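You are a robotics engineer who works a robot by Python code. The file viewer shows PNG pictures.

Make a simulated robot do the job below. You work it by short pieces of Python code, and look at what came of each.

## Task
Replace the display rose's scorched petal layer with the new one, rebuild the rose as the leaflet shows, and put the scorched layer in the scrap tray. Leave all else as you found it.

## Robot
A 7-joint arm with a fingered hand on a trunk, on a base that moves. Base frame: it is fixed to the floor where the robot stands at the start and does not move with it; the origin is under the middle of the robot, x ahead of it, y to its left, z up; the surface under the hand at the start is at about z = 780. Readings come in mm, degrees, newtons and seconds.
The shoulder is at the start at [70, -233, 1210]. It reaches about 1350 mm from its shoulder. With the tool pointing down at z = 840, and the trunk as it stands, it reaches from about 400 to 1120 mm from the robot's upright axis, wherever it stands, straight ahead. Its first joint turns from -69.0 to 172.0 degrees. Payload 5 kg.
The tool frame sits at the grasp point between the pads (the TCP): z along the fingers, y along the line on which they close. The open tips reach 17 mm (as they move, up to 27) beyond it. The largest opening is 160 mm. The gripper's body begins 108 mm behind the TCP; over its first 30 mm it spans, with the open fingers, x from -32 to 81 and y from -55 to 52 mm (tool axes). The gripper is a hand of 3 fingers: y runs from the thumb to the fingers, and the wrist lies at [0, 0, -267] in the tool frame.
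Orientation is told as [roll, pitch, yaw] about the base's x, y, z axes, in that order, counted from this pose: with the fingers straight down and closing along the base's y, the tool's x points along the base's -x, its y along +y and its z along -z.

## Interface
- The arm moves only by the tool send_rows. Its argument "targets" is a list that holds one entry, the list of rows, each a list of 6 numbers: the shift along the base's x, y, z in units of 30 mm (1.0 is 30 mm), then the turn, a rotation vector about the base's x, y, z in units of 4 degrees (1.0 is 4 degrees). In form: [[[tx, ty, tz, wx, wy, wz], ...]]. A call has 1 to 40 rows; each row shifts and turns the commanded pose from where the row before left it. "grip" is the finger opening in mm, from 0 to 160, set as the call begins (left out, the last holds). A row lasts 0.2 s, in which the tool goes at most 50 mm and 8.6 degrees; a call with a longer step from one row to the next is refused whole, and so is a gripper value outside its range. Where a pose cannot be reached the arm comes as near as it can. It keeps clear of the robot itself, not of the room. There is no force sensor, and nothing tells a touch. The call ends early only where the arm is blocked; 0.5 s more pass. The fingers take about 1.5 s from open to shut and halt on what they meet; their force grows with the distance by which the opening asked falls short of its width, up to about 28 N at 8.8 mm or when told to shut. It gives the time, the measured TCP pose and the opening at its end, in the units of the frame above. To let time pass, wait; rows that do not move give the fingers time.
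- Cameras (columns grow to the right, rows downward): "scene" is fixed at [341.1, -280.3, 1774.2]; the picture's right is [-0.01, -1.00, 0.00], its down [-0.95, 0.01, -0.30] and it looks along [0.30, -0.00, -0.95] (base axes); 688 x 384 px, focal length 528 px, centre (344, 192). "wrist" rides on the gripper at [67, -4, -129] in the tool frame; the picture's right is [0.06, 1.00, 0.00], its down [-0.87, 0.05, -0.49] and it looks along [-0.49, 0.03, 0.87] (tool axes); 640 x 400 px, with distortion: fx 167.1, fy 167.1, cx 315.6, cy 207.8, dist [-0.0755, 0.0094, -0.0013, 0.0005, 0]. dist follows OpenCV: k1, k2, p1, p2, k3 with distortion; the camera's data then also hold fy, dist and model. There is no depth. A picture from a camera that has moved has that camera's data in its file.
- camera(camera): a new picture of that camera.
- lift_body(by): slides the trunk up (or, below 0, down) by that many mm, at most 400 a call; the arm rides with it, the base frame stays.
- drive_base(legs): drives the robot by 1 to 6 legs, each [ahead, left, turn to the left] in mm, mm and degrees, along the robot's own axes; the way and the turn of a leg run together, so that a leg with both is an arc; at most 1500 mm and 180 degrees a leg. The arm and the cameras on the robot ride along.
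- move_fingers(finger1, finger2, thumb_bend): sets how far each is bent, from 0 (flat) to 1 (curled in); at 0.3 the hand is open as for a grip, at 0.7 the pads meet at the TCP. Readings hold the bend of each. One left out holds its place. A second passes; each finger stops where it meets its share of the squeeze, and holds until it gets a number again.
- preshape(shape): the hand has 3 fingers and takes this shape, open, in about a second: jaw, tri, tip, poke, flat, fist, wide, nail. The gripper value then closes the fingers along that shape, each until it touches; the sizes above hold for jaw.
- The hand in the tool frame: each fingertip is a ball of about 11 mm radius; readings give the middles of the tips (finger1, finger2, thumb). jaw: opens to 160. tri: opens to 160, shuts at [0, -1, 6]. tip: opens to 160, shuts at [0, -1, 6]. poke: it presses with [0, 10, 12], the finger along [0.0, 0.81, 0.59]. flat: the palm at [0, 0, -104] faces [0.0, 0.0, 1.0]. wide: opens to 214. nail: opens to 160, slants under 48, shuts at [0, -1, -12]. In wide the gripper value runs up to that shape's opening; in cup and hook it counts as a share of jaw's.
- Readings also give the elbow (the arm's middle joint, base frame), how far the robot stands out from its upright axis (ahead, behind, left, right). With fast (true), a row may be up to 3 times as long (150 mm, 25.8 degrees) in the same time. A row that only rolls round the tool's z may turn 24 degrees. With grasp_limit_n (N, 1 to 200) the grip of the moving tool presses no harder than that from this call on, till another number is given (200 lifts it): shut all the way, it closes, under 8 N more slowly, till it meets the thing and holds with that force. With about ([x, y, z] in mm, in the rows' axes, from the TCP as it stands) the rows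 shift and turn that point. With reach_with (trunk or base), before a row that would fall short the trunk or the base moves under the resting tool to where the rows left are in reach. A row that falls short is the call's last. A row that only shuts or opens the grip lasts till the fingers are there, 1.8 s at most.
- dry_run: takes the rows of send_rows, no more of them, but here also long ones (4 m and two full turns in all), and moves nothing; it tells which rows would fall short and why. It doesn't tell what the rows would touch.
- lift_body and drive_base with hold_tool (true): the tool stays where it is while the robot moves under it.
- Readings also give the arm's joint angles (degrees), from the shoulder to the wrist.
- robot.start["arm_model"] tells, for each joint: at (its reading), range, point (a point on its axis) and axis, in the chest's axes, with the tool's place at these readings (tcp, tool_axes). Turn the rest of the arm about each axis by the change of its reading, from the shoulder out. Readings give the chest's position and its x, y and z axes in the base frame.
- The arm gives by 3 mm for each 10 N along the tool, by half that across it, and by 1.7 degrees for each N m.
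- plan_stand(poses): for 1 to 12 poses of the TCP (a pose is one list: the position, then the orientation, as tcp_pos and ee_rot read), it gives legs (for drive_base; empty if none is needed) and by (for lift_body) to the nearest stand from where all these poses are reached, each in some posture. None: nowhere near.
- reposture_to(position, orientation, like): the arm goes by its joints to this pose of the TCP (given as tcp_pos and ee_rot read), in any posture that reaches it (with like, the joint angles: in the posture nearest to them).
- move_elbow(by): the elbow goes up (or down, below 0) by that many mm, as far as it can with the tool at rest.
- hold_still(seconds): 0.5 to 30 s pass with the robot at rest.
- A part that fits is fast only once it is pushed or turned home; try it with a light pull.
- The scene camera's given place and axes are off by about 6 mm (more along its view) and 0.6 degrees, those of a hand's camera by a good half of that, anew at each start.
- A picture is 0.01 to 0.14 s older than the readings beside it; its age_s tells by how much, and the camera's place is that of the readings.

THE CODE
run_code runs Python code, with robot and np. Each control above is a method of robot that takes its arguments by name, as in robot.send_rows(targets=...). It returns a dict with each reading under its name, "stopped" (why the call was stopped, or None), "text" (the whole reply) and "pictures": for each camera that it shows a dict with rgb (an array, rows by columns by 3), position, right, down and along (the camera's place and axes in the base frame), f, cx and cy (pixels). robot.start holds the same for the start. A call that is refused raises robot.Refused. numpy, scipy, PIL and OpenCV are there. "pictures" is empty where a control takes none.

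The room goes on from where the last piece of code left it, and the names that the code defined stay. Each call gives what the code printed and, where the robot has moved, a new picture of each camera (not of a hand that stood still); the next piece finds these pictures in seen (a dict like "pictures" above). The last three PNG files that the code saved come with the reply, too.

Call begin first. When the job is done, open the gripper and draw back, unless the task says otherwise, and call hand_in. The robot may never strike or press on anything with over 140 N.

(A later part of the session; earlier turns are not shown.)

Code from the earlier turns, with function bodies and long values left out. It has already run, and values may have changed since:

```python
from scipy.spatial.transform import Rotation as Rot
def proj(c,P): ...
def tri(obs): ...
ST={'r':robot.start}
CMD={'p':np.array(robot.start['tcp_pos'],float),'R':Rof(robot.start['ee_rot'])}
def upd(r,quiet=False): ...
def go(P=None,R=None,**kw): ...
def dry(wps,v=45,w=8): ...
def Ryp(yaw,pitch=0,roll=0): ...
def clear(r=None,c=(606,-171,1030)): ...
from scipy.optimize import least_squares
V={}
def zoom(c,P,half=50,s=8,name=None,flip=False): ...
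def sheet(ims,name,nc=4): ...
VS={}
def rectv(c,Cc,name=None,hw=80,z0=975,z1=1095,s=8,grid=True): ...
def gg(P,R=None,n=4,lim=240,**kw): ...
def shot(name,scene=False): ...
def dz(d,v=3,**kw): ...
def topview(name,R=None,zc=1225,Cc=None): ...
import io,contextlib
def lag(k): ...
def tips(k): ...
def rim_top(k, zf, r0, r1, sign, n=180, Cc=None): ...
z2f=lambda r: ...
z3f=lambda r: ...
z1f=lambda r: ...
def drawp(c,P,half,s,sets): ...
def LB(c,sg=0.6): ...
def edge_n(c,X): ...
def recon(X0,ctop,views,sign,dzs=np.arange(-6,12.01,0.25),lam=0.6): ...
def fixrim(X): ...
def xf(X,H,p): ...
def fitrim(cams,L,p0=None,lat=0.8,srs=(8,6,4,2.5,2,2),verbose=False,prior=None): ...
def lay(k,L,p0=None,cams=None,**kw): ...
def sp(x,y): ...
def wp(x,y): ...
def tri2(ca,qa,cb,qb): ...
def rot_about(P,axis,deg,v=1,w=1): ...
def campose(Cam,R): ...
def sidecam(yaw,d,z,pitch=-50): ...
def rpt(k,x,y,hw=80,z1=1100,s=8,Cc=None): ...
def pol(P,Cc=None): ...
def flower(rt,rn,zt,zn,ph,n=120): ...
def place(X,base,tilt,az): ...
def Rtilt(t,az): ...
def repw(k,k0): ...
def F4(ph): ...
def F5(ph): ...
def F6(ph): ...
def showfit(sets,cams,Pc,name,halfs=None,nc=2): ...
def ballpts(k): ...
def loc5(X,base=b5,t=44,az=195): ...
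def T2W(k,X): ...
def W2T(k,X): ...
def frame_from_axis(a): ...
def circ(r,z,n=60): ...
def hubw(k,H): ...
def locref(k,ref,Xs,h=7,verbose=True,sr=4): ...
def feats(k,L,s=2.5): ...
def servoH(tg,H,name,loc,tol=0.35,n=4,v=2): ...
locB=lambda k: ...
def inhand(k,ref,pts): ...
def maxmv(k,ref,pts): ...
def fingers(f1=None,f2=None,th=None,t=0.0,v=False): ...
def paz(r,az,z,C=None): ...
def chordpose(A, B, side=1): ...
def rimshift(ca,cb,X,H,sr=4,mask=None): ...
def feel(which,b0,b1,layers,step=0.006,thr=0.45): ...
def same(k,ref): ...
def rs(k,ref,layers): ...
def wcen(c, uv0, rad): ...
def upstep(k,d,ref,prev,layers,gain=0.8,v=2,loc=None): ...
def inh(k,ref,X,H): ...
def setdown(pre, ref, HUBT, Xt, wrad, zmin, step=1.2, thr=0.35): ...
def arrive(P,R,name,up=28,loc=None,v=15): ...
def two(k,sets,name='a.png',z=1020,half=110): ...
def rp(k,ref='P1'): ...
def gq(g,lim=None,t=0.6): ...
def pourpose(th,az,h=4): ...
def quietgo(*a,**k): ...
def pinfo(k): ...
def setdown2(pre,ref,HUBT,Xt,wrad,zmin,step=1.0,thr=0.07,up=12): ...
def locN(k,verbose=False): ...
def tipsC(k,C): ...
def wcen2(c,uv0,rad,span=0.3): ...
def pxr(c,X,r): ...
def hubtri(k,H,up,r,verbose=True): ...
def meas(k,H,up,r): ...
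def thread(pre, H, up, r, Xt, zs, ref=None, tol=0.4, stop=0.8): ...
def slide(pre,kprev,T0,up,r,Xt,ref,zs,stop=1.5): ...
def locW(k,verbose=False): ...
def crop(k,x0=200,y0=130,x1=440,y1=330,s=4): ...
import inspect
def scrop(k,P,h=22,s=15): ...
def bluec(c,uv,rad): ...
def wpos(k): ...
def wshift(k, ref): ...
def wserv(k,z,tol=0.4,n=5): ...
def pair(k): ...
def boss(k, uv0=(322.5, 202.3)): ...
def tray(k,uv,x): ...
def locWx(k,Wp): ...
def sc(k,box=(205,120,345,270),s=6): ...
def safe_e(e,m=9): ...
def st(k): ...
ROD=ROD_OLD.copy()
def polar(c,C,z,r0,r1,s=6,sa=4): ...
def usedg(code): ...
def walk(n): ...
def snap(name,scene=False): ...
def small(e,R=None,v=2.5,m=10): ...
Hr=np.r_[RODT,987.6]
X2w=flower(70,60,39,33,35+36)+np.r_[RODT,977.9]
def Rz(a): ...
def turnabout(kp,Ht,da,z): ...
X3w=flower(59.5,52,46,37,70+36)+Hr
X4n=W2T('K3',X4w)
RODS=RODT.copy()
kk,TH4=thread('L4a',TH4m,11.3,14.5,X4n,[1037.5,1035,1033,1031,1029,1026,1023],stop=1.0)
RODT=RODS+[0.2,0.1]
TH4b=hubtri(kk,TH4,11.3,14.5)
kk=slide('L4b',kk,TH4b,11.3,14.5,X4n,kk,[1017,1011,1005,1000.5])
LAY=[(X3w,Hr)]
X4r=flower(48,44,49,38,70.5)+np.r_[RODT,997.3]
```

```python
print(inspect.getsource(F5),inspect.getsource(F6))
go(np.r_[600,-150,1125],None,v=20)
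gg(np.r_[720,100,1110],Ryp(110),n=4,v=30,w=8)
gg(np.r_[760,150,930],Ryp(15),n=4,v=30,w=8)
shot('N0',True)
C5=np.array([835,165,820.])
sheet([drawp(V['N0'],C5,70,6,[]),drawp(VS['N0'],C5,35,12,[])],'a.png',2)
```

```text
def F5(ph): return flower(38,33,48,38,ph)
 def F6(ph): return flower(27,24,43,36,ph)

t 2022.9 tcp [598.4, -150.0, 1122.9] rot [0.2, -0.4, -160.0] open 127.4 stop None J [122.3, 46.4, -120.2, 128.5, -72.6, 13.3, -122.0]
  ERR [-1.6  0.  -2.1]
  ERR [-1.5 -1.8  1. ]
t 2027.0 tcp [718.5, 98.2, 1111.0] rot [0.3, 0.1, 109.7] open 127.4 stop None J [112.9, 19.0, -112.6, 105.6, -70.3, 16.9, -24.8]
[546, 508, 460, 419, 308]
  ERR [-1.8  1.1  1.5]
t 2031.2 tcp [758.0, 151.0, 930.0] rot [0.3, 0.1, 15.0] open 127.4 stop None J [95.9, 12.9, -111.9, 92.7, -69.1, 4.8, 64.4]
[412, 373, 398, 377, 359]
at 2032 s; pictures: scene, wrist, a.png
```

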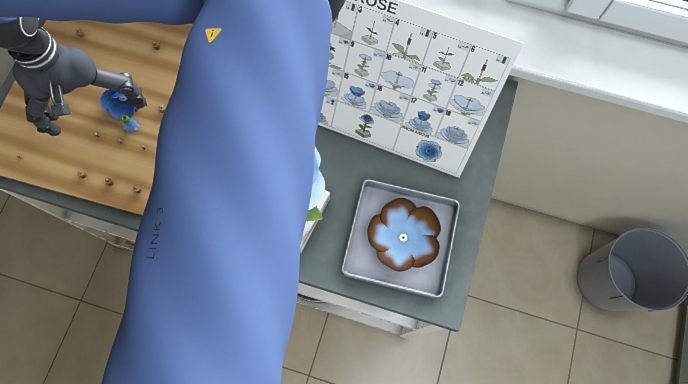

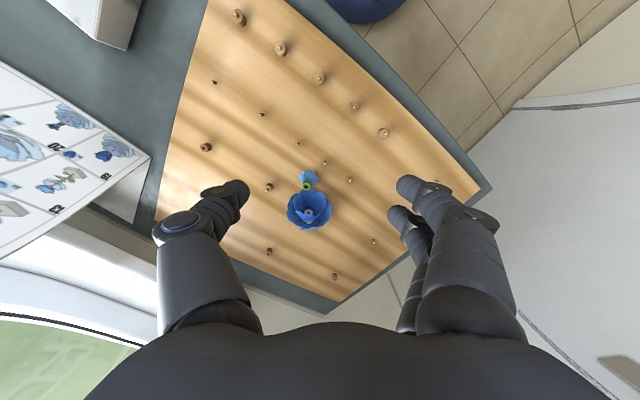

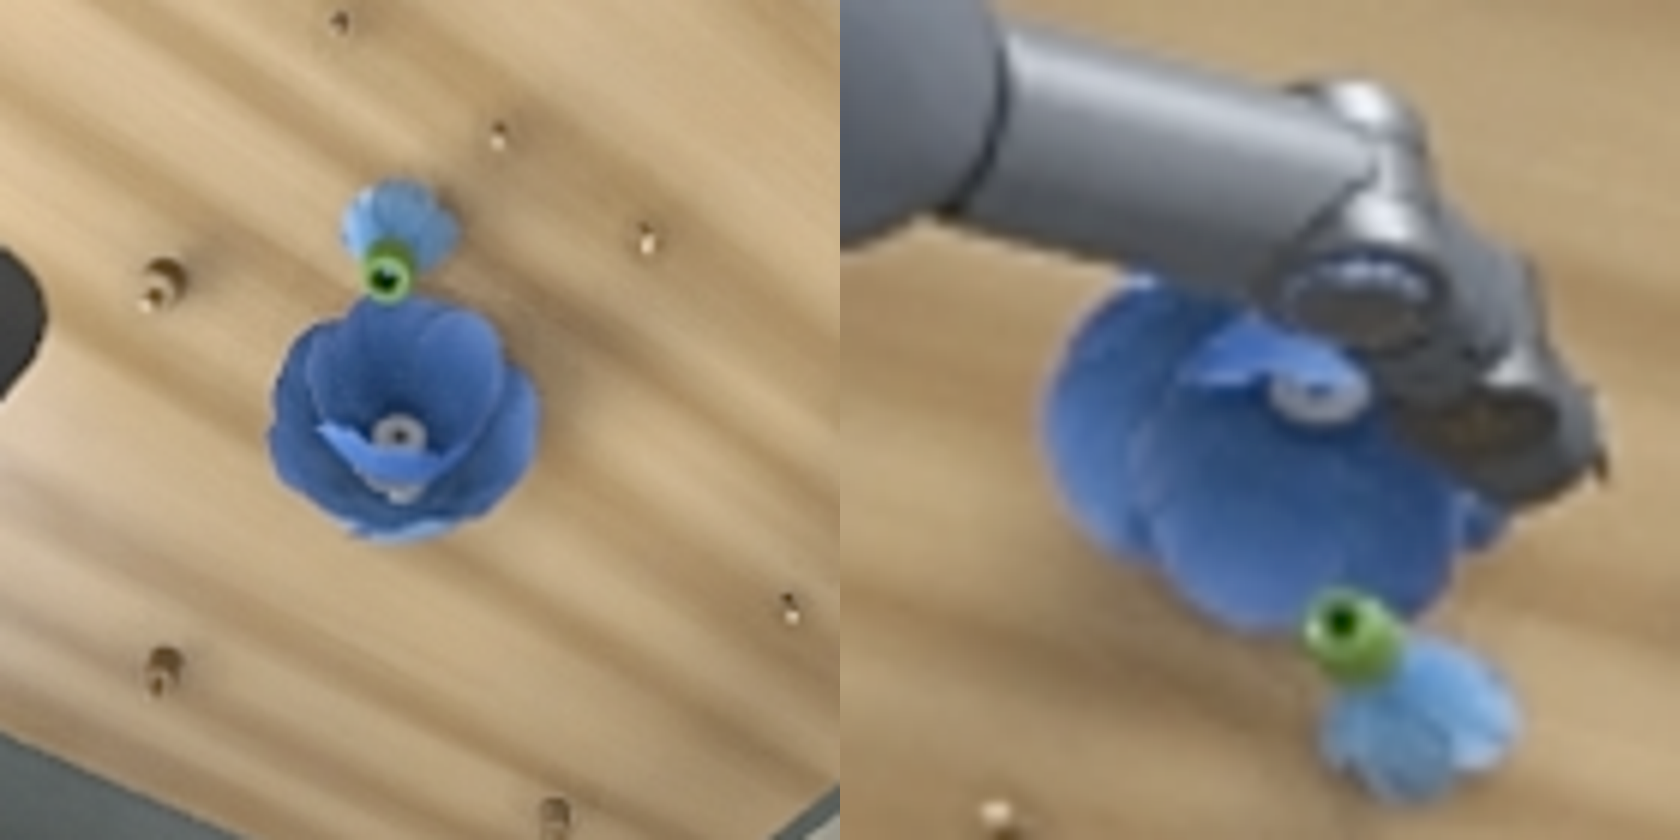

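```python
def u3(az,el=0): return np.array([np.cos(np.radians(az))*np.cos(np.radians(el)),np.sin(np.radians(az))*np.cos(np.radians(el)),np.sin(np.radians(el))])
HB=np.array([[x_,y_,z_] for x_ in (-35,35) for y_ in (-104,101) for z_ in (17,-60)]+[[x_,y_,z_] for x_ in (-35,85) for y_ in (-55,55) for z_ in (-108,-170)]+[[x_,y_,-267] for x_ in (-60,60) for y_ in (-60,60)],float)
def lowz(P,R): return (HB@R.T+P)[:,2].min()
def viewpose(C,az,el,d,pitch):
    R=Ryp((az+180+85)%360-85,pitch); return campose(C+u3(az,el)*d,R),R
C5=np.array([825,163,818.])
PA,RA=viewpose(C5,195,35,105,-55); print(PA,lowz(PA,RA)); dry([(PA+[0,0,30],RA),(PA,RA)])
PB,RB=viewpose(C5+[-10,0,0],105,25,110,-60); print(PB,lowz(PB,RB)); dry([(PB+[0,0,30],RB),(PB,RB)])
```

```text
[879.39 186.3  855.72] 817.3018735218161
every row is in reach
fingertips at the last pose, as now bent (base frame): [[856.0, 258.0, 841.0], [873.0, 263.0, 866.0], [903.0, 114.0, 854.0]]
[835.13 120.47 854.67] 815.860991327399
would fall short: row 12, 13, 14 (row 12: joint 2, 3, 5 at its end (1 is at the shoulder); short by 3.0 mm and 4.0 degrees; no clear posture reaches the last pose from here; it does with the base 0.0 mm ahead and 100.0 to the left and the trunk moved by 150.0; it does with the tool turned by [14.0, 4.0, 0.0] degrees about the base axes; with reach_with the robot looks for a place from which the rows are in reach)
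fingertips at the last pose, as now bent (base frame): [[907.0, 143.0, 840.0], [910.0, 128.0, 866.0], [762.0, 97.0, 853.0]]
at 2032 s; pictures: scene, wrist
```

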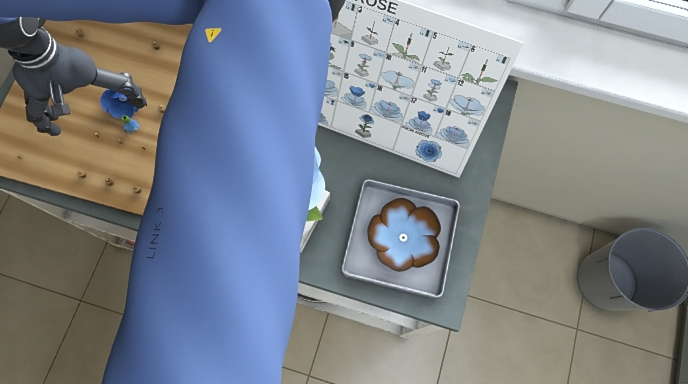

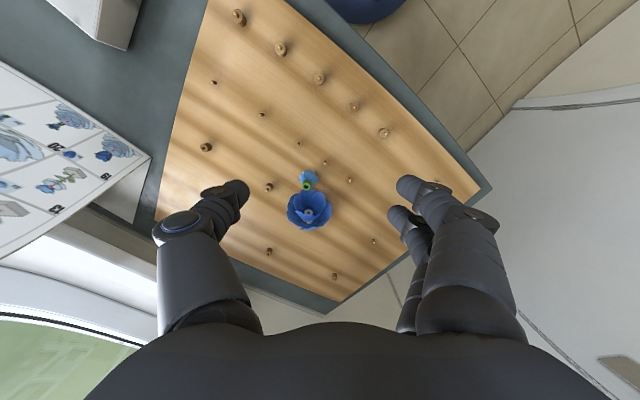

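```python
gq(160,200)
gg(PA+[-10,0,60],RA,n=3,v=25,w=6); go(PA+[0,0,3],RA,v=10)
shot('N1',True)
def look(k,C,half=70,s=6,sets=[]):
    im=drawp(V[k],C,half,s,sets); return im.rotate(180) if V[k]['down'][2]>0.3 else im
look('N1',C5,100,5).save('a.png')
```

```text
t 2037.0 tcp [869.3, 187.7, 916.6] rot [0.4, -54.8, 14.4] open 158.8 stop None J [90.2, 16.8, -124.4, 103.6, -24.8, -56.8, 50.8]
[372, 248, 289, 313, 331]
t 2038.5 tcp [878.6, 186.6, 859.7] rot [0.4, -55.0, 14.5] open 158.8 stop None J [85.9, 16.5, -125.9, 99.2, -16.5, -56.5, 43.3]
at 2039 s; pictures: scene, wrist, a.png
```

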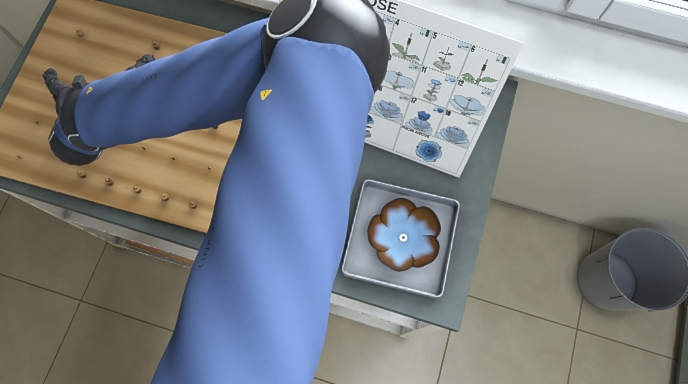

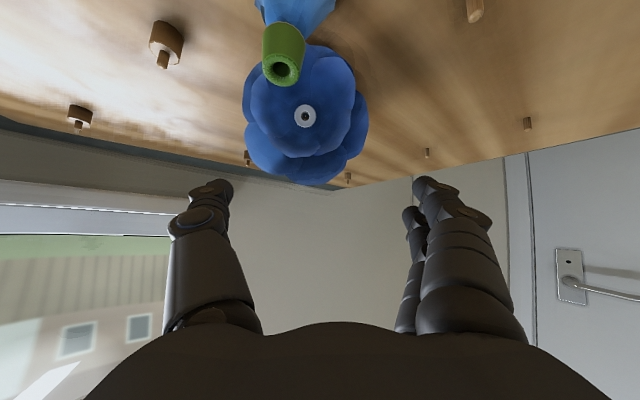

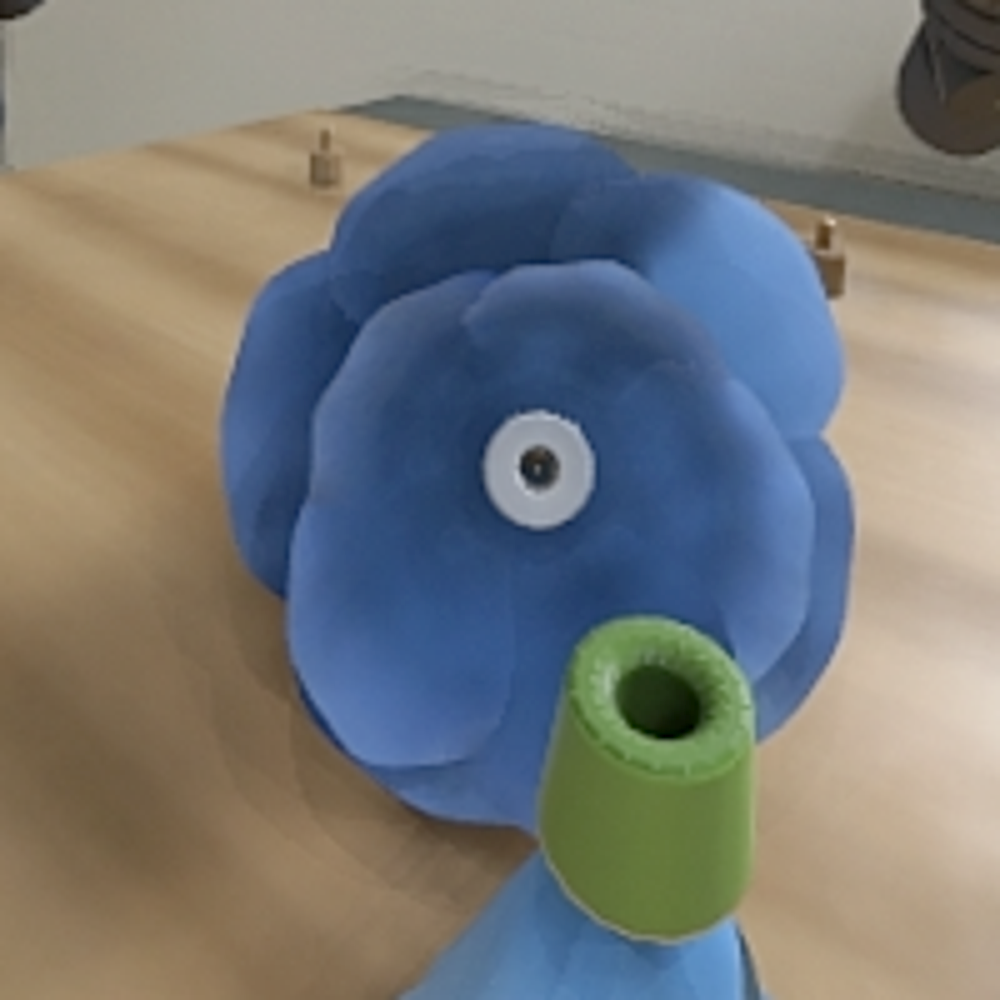

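```python
def visit(k,C,az,el,d,pitch,up=45):
    P_,R_=viewpose(C,az,el,d,pitch); assert lowz(P_,R_)>812,lowz(P_,R_)
    with contextlib.redirect_stdout(io.StringIO()):
        gg(CMD['p']+[0,0,max(0,925-CMD['p'][2])],None,n=1,v=15)
        gg(np.r_[P_[:2],max(P_[2],925)],R_,n=3,v=25,w=6,lim=200); go(P_,R_,v=12)
    shot(k,True); print(k,V[k]['position'],ST['r']['joint angles'],clear())
visit('N2',C5,195,62,150,-35)
visit('N3',C5,150,42,115,-50)
visit('N4',C5+[-10,0,0],105,35,125,-48)
sheet([look(k_,C5+[-10,0,0],85,5) for k_ in ('N2','N3','N4')],'a.png',2)
```

```text
N2 [756.83 145.19 950.99] [84.2, 17.2, -110.1, 93.6, -47.5, -36.8, 52.6] [333, 266, 346, 349, 363]
N3 [748.71 207.17 896.98] [92.5, -7.3, -130.4, 83.2, -79.0, -35.0, 129.8] [383, 368, 430, 421, 418]
N4 [784.8  262.36 892.03] [92.4, -23.7, -146.9, 60.8, -83.5, 9.8, 153.9] [444, 448, 519, 488, 419]
at 2060 s; pictures: scene, wrist, a.png
```

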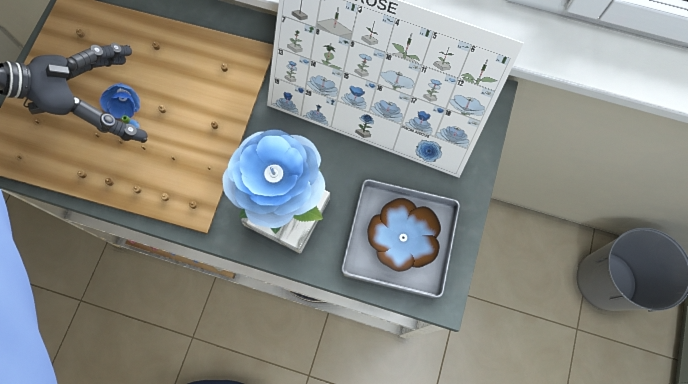

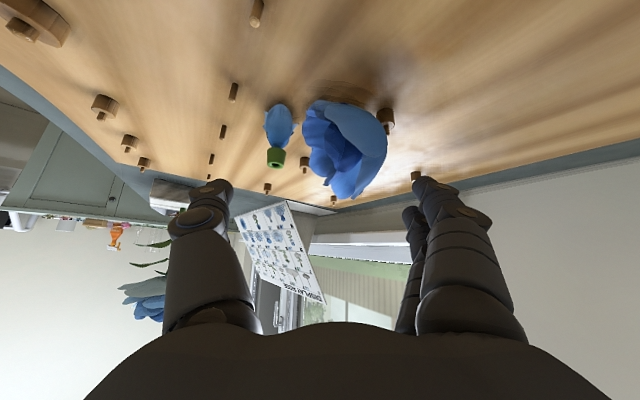

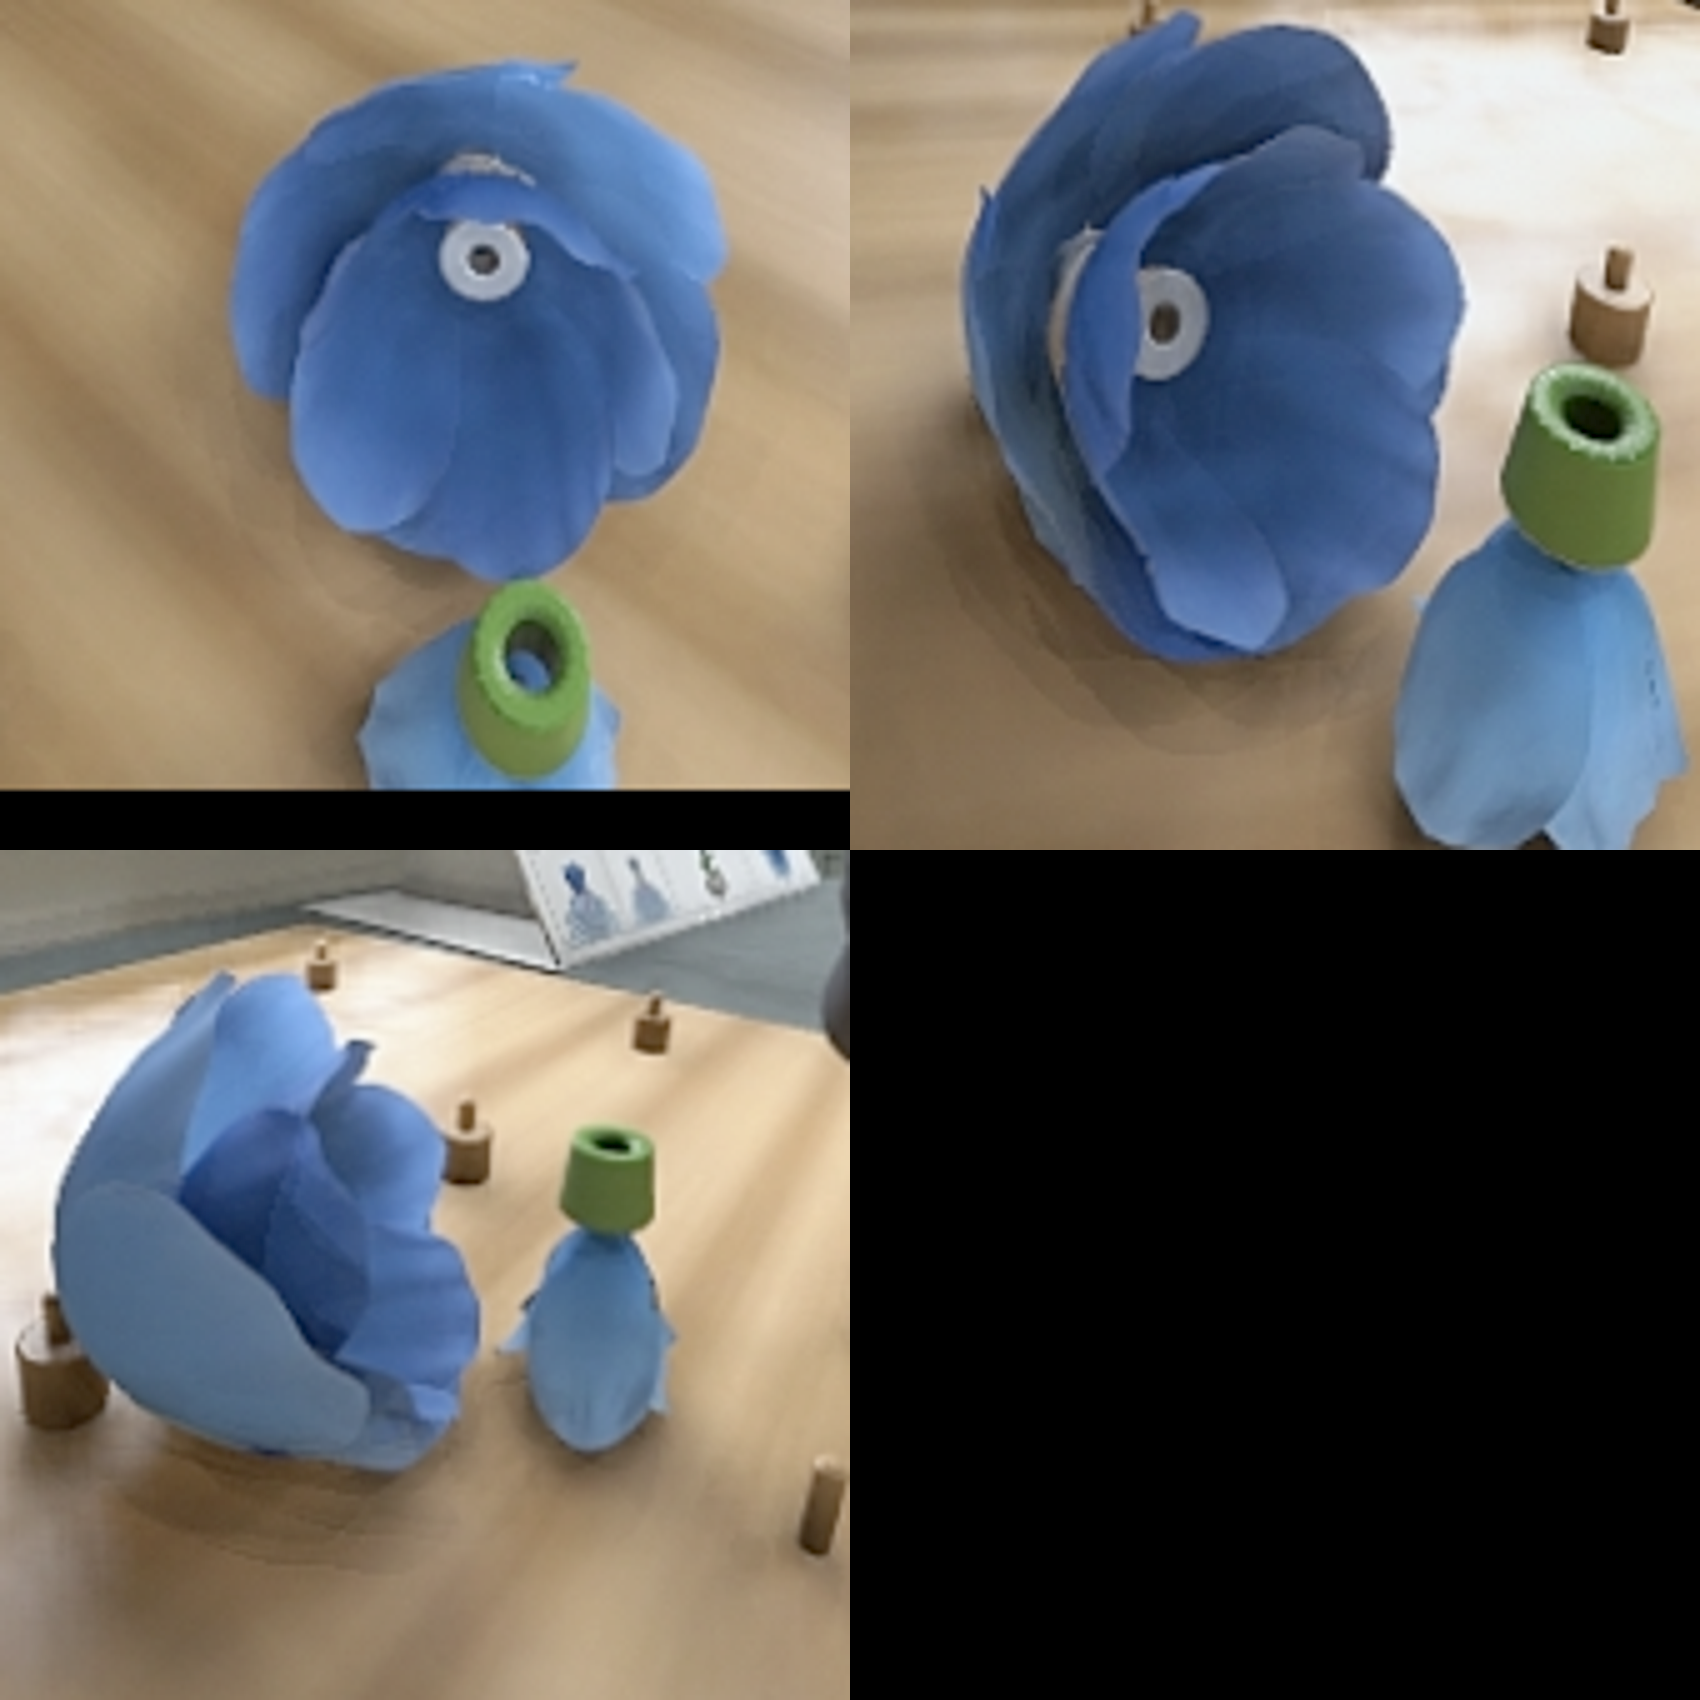

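```python
with contextlib.redirect_stdout(io.StringIO()):
    gg(CMD['p']+[0,0,70],None,n=1,v=15); gg(np.r_[780,150,950],Ryp(15),n=4,v=25,w=6)
def unlook(k,C,half,s,xy):
    org=np.round(proj(V[k],C)[0])-half; xy=np.array(xy,float)
    if V[k]['down'][2]>0.3: xy=2*half*s-xy
    return org+xy/s-0.5
Cb=C5+[-10,0,0]
pk=lambda k,xy: unlook(k,C5,100,5,xy) if k=='N1' else unlook(k,Cb,85,5,xy)
hub6={'N1':(539,467),'N2':(484,259),'N3':(313,323)}
sock={'N1':(660,693),'N2':(531,652),'N3':(745,411),'N4':(608,1141-850)}
for D_ in (hub6,sock): print(tri([(V[k_],pk(k_,xy)) for k_,xy in D_.items()]))
n5={'A':{'N1':(640,175),'N2':(555,85),'N3':(348,45)},'B':{'N1':(820,437),'N2':(715,282),'N3':(530,178)},'E':{'N1':(330,250),'N2':(305,150),'N3':(150,235),'N4':(180,1198-850)}}
N5={}
for n_,D_ in n5.items(): N5[n_],e_=tri([(V[k_],pk(k_,xy)) for k_,xy in D_.items()]); print(n_,N5[n_],e_)
print(np.linalg.norm(N5['A']-N5['B']),np.linalg.norm(N5['A']-N5['E']),np.linalg.norm(N5['E']-N5['B']))
```

```text
(array([848.43, 162.66, 806.46]), [0.1, 0.6, 0.6])
(array([791.18, 142.56, 832.32]), [0.7, 0.7, 1.3, 1.7])
A [854.96 153.95 847.81] [2.1, 1.2, 0.9]
B [845.98 125.49 821.69] [1.5, 0.7, 1.0]
E [835.78 189.67 838.78] [0.4, 0.9, 2.0, 0.9]
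39.658000233250874 41.53698366977547 67.19892474061086
at 2067 s; pictures: scene, wrist
```

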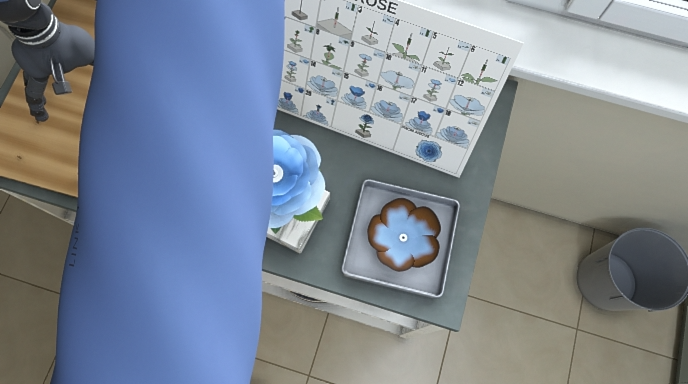

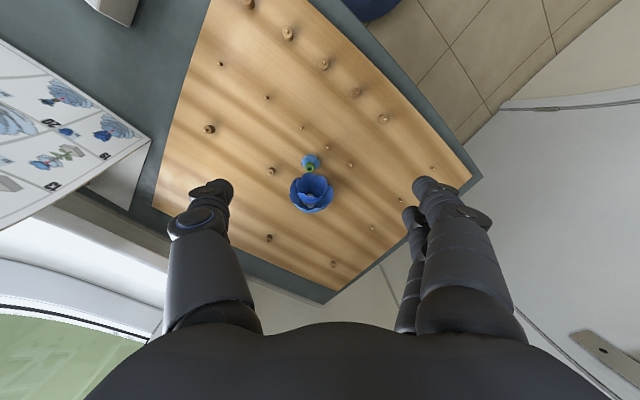

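```python
def posed(Xl,p): return Xl@Rot.from_rotvec(p[3:6]).as_matrix().T+p[:3]
def axof(p):
    a_=Rot.from_rotvec(p[3:6]).as_matrix()[:,2]; return a_,np.degrees(np.arccos(a_[2])),np.degrees(np.arctan2(a_[1],a_[0]))%360
def cyl(r,az,z): return np.array([r*np.cos(np.radians(az)),r*np.sin(np.radians(az)),z])
def ring(r,z,n=40): return np.array([cyl(r,a_,z) for a_ in np.arange(n)*360/n])
Nl=np.array([cyl(34.5,a_,38) for a_ in (0,-72,72)]); Nw=np.array([N5['A'],N5['B'],N5['E']])
Rk,_=Rot.align_vectors(Nw-Nw.mean(0),Nl-Nl.mean(0)); p5=np.r_[Nw.mean(0)-Rk.apply(Nl.mean(0)),Rk.as_rotvec()]; print(p5,axof(p5))
n6={'N1':[(490,272),(725,375),(752,680),(500,752),(310,490)],'N2':[(412,210),(632,272),(612,468),(400,528),(305,335)]}
N6=np.array([tri([(V[k_],pk(k_,n6[k_][i])) for k_ in n6])[0] for i in range(5)]); print(N6)
H6t=tri([(V[k_],pk(k_,xy)) for k_,xy in hub6.items()])[0]
Nl=np.array([cyl(24,-72*i,36) for i in range(5)]+[[0,0,7.4]]*3); Nw=np.vstack([N6,[H6t]*3])
Rk,_=Rot.align_vectors(Nw-Nw.mean(0),Nl-Nl.mean(0)); p6=np.r_[Nw.mean(0)-Rk.apply(Nl.mean(0)),Rk.as_rotvec()]; print(p6,axof(p6))
def show56(ks,p5,p6,name='a.png'):
    sets=[(posed(F5(36),p5),(255,0,0)),(posed(F6(36),p6),(255,255,0)),(posed(ring(14.5,11.3),p5),(255,0,255)),(posed(ring(7.5,7.4,20),p6),(0,255,0))]
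    sheet([look(k_,Cb+[10,0,0],85,5,sets) for k_ in ks],name,2)
show56(('N1','N2','N3','N4'),p5,p6)
```

```text
[863.74 169.   800.03   0.31  -0.92   0.02] (array([-0.78, -0.27,  0.57]), np.float64(55.53049839904418), np.float64(199.43395738581683))
[[830.46 168.44 842.1 ]
 [838.71 138.75 830.29]
 [824.48 134.58 803.09]
 [807.73 160.29 803.36]
 [822.35 184.97 814.84]]
[855.1  164.74 801.93  -0.04  -1.08   0.51] (array([-0.85, -0.21,  0.48]), np.float64(61.12810622328067), np.float64(194.01877074215446))
at 2067 s; pictures: a.png
```

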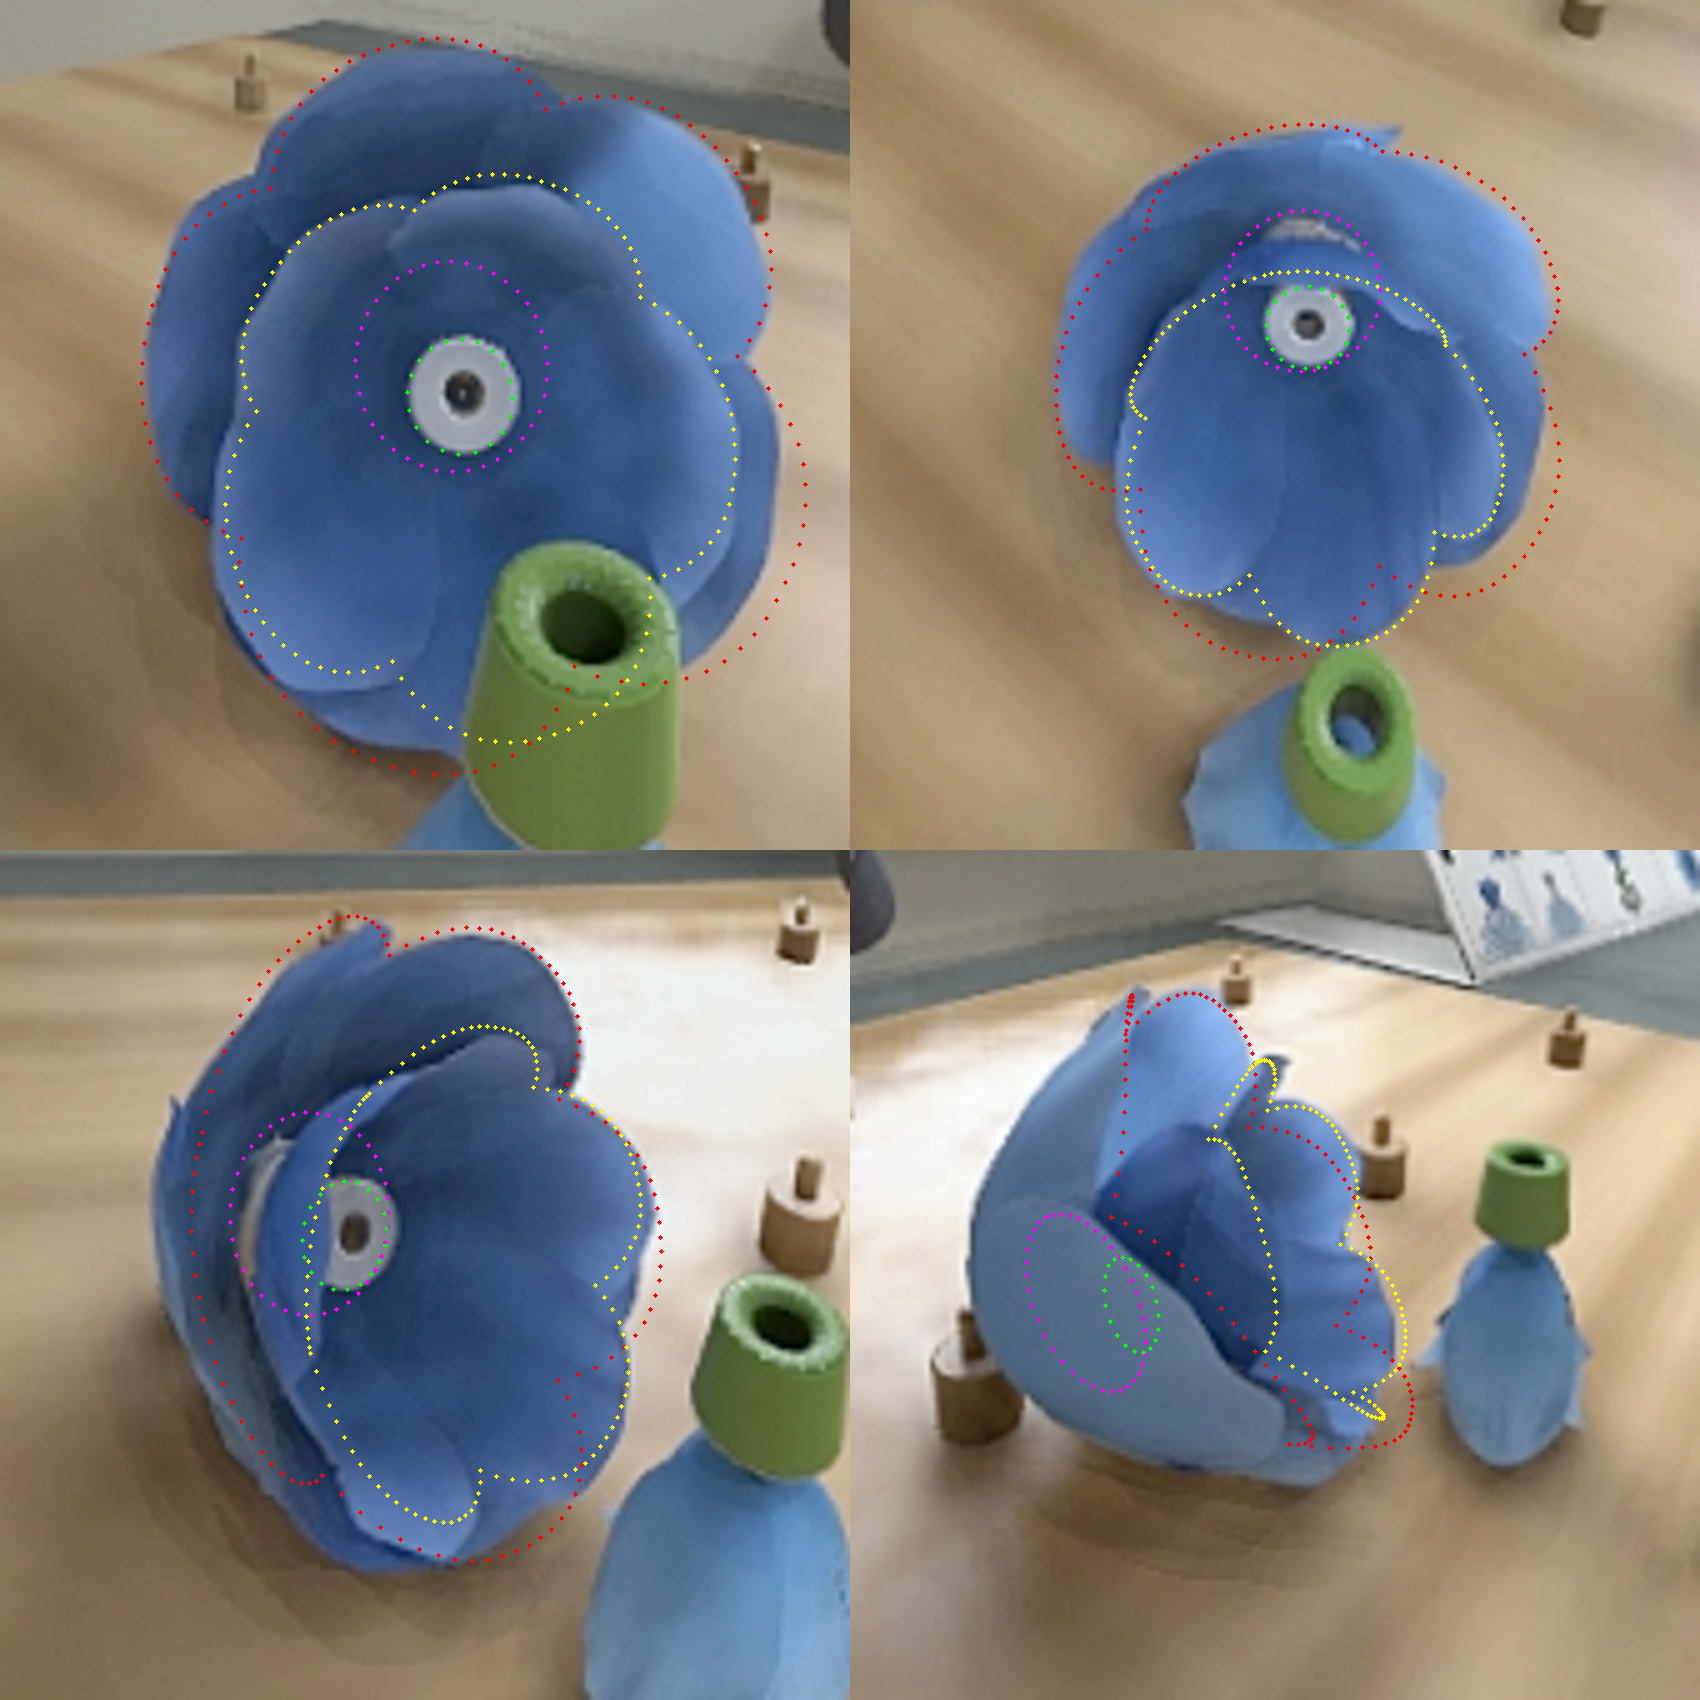

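```python
rim5={'N1':[(440,45),(520,62),(565,103),(640,110),(720,160),(760,240),(765,320),(742,360),(775,420),(775,520),(745,600),(690,660),(400,745),(330,720),(260,665),(255,175),(200,200),(155,280),(145,370),(165,460),(205,520),(290,110),(350,65)],
'N2':[(x_-850,y_) for x_,y_ in [(1400,128),(1470,175),(1530,225),(1555,300),(1535,350),(1540,430),(1520,510),(1470,560),(1260,620),(1200,598),(1100,460),(1065,430),(1057,350),(1075,260),(1130,205),(1200,150),(1300,128)]],
'N3':[(x_,y_-850) for x_,y_ in [(375,920),(392,955),(470,935),(540,965),(578,1040),(572,1090),(380,1570),(320,1540),(270,1470),(165,1280),(178,1100),(230,1040),(300,965)]],
'N4':[(x_-850,y_-850) for x_,y_ in [(1140,990),(1190,992),(1240,1020),(1255,1060),(1095,1212),(1150,1260),(1200,1330),(1240,1375),(1280,1405),(1275,1450),(1310,1485),(1360,1455),(1105,1130),(1125,1040)]]}
def fitrim(pts,Xf,p0,extra=None,free=False):
    def f(p):
        Xw=posed(Xf(p[6:]) if free else Xf,p); out=[]
        for k_,Q in pts.items():
            U=proj(V[k_],Xw); d_=np.linalg.norm(Q[:,None]-U[None],axis=2).min(1); out.append(d_)
        if extra: out.append(extra(p))
        return np.concatenate(out)
    s_=least_squares(f,p0,loss='soft_l1',x_scale=np.r_[1,1,1,.02,.02,.02,np.ones(len(p0)-6)]); print('rms',np.sqrt((s_.fun**2).mean())); return s_.x
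Q5={k_:np.array([unlook(k_,C5,85,5,xy) for xy in L_]) for k_,L_ in rim5.items()}
p5=fitrim(Q5,flower(38,33,48,38,36,720),p5); print(p5,axof(p5))
p5f=fitrim(Q5,lambda s_:flower(38+s_[0],33+s_[1],48,38+s_[2],36,720),np.r_[p5,0,0,0],free=True); print(p5f,axof(p5f))
a5=axof(p5)[0]; d_=H6t-p5[:3]; print('hub6 top along',d_@a5,'off',d_-(d_@a5)*a5)
show56(('N1','N2','N3','N4'),p5,p6)
```

```text
rms 1.8277493329835068
[867.85 170.49 802.27   0.35  -1.    -0.06] (array([-0.83, -0.26,  0.49]), np.float64(60.87128777618326), np.float64(197.49944313345995))
rms 1.4445112029227494
[868.29 170.92 802.16   0.37  -1.01  -0.05   0.01   2.29  -0.55] (array([-0.83, -0.28,  0.48]), np.float64(61.53352073546745), np.float64(198.4991870511279))
hub6 top along 20.270485394221602 off [-2.53 -2.51 -5.68]
at 2067 s; pictures: a.png
```

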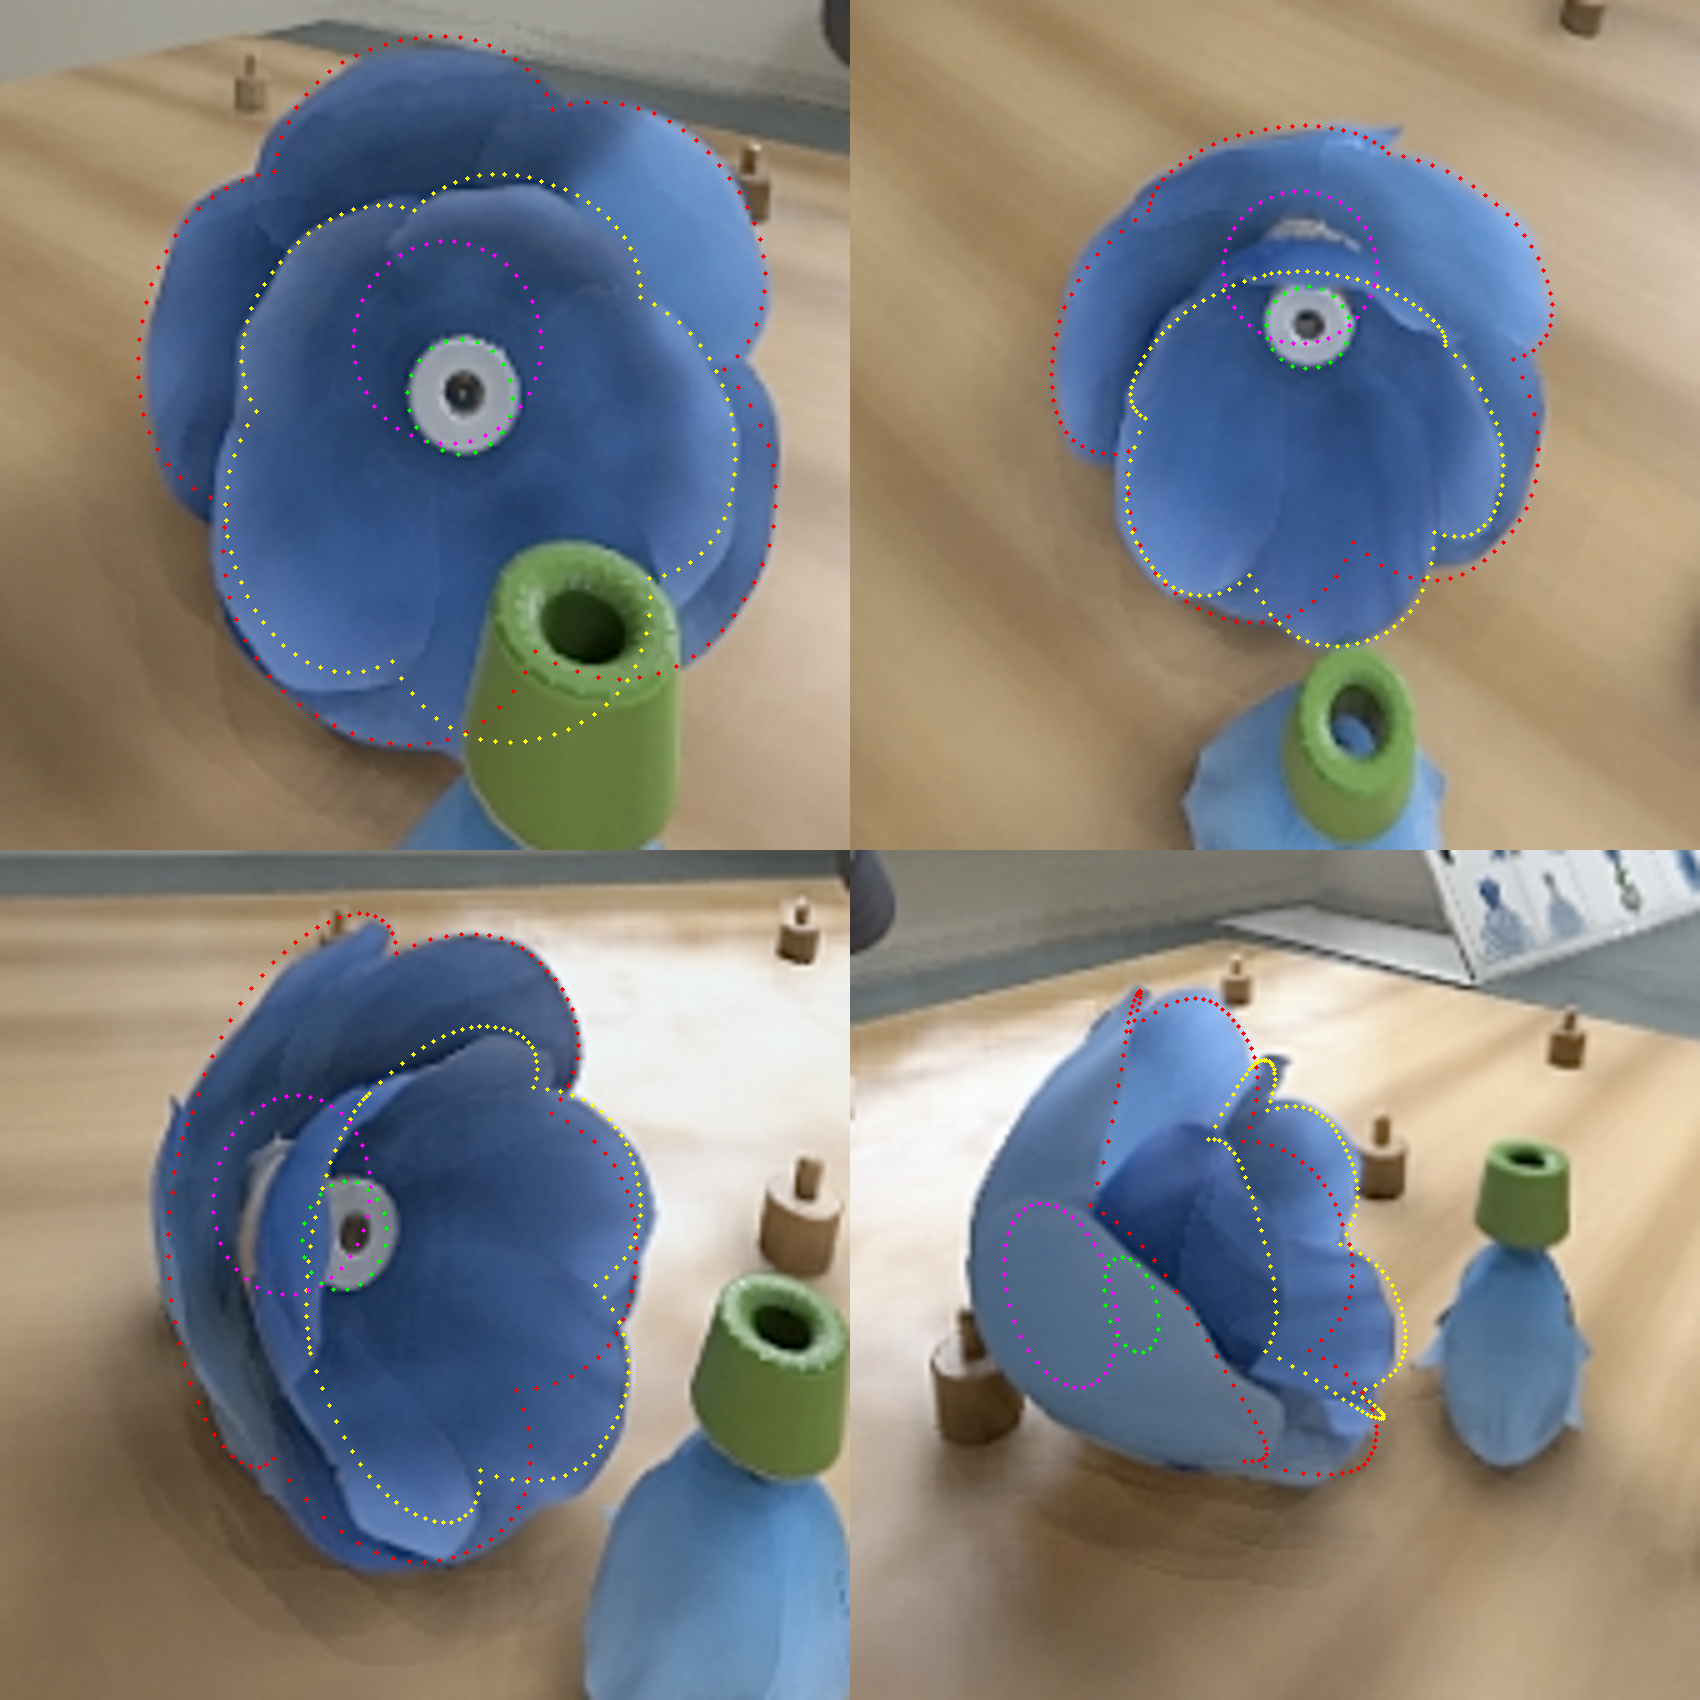

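```python
for sh in ('tip','tri'):
    r=upd(robot.preshape(shape=sh),True); print(sh,r['bend'],r['fingertips'])
    for g_ in (60,24): r=gq(g_,200); print('  ',g_,r['bend'],r['fingertips'],r['opening'])
    shot('Q'+sh)
upd(robot.preshape(shape='jaw'),True); r=gq(24,200); print('jaw',r['bend'],r['fingertips']); shot('Qjaw'); gq(100,200)
sheet([crop(k_,150,130,490,330,2) for k_ in ('Qtip','Qtri','Qjaw')],'b.png',2)
SM=tri([(V[k_],pk(k_,xy)) for k_,xy in sock.items()])[0]
ims=[]
for k_ in ('N1','N3','N4','N0'):
    c=V[k_]; C_=np.array([789,143,810.]); dist=np.linalg.norm(c['position']-C_)
    ims.append(rectv(c,C_,None,hw=30,z0=775,z1=845,s=10))
sheet(ims,'a.png',4)
```

```text
tip [0.3, 0.3, 0.31] [[14.7, 90.4, 6.1], [-15.0, 90.3, 6.3], [-0.8, -91.9, 5.7]]
   60 [0.55, 0.55, 0.55] [[15.6, 40.0, 6.2], [-14.8, 39.9, 6.8], [0.0, -43.0, 5.1]] 59.9
   24 [0.64, 0.64, 0.64] [[15.3, 21.7, 6.0], [-14.9, 22.7, 6.8], [-0.1, -23.8, 5.4]] 23.3
tri [0.31, 0.31, 0.32] [[15.4, 87.7, 7.3], [-15.4, 89.4, 7.7], [-0.1, -90.4, 6.1]]
   60 [0.55, 0.55, 0.55] [[14.8, 40.5, 6.3], [-15.4, 40.3, 5.3], [-0.4, -41.3, 4.5]] 60.3
   24 [0.64, 0.64, 0.64] [[15.1, 22.0, 6.7], [-14.3, 22.2, 5.9], [-0.1, -23.9, 4.6]] 24.0
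jaw [0.64, 0.64, 0.64] [[14.8, 21.9, 5.5], [-14.9, 22.7, 6.3], [0.7, -24.4, 5.1]]
cam [740.27 142.28 881.63] right [ 0.01 -1.    0.  ]
cam [748.71 207.17 896.98] right [-0.85 -0.53  0.  ]
cam [784.8  262.36 892.03] right [-1.   -0.04  0.  ]
cam [ 698.99  126.87 1061.88] right [ 0.18 -0.98  0.  ]
at 2087 s; pictures: scene, wrist, b.png
```

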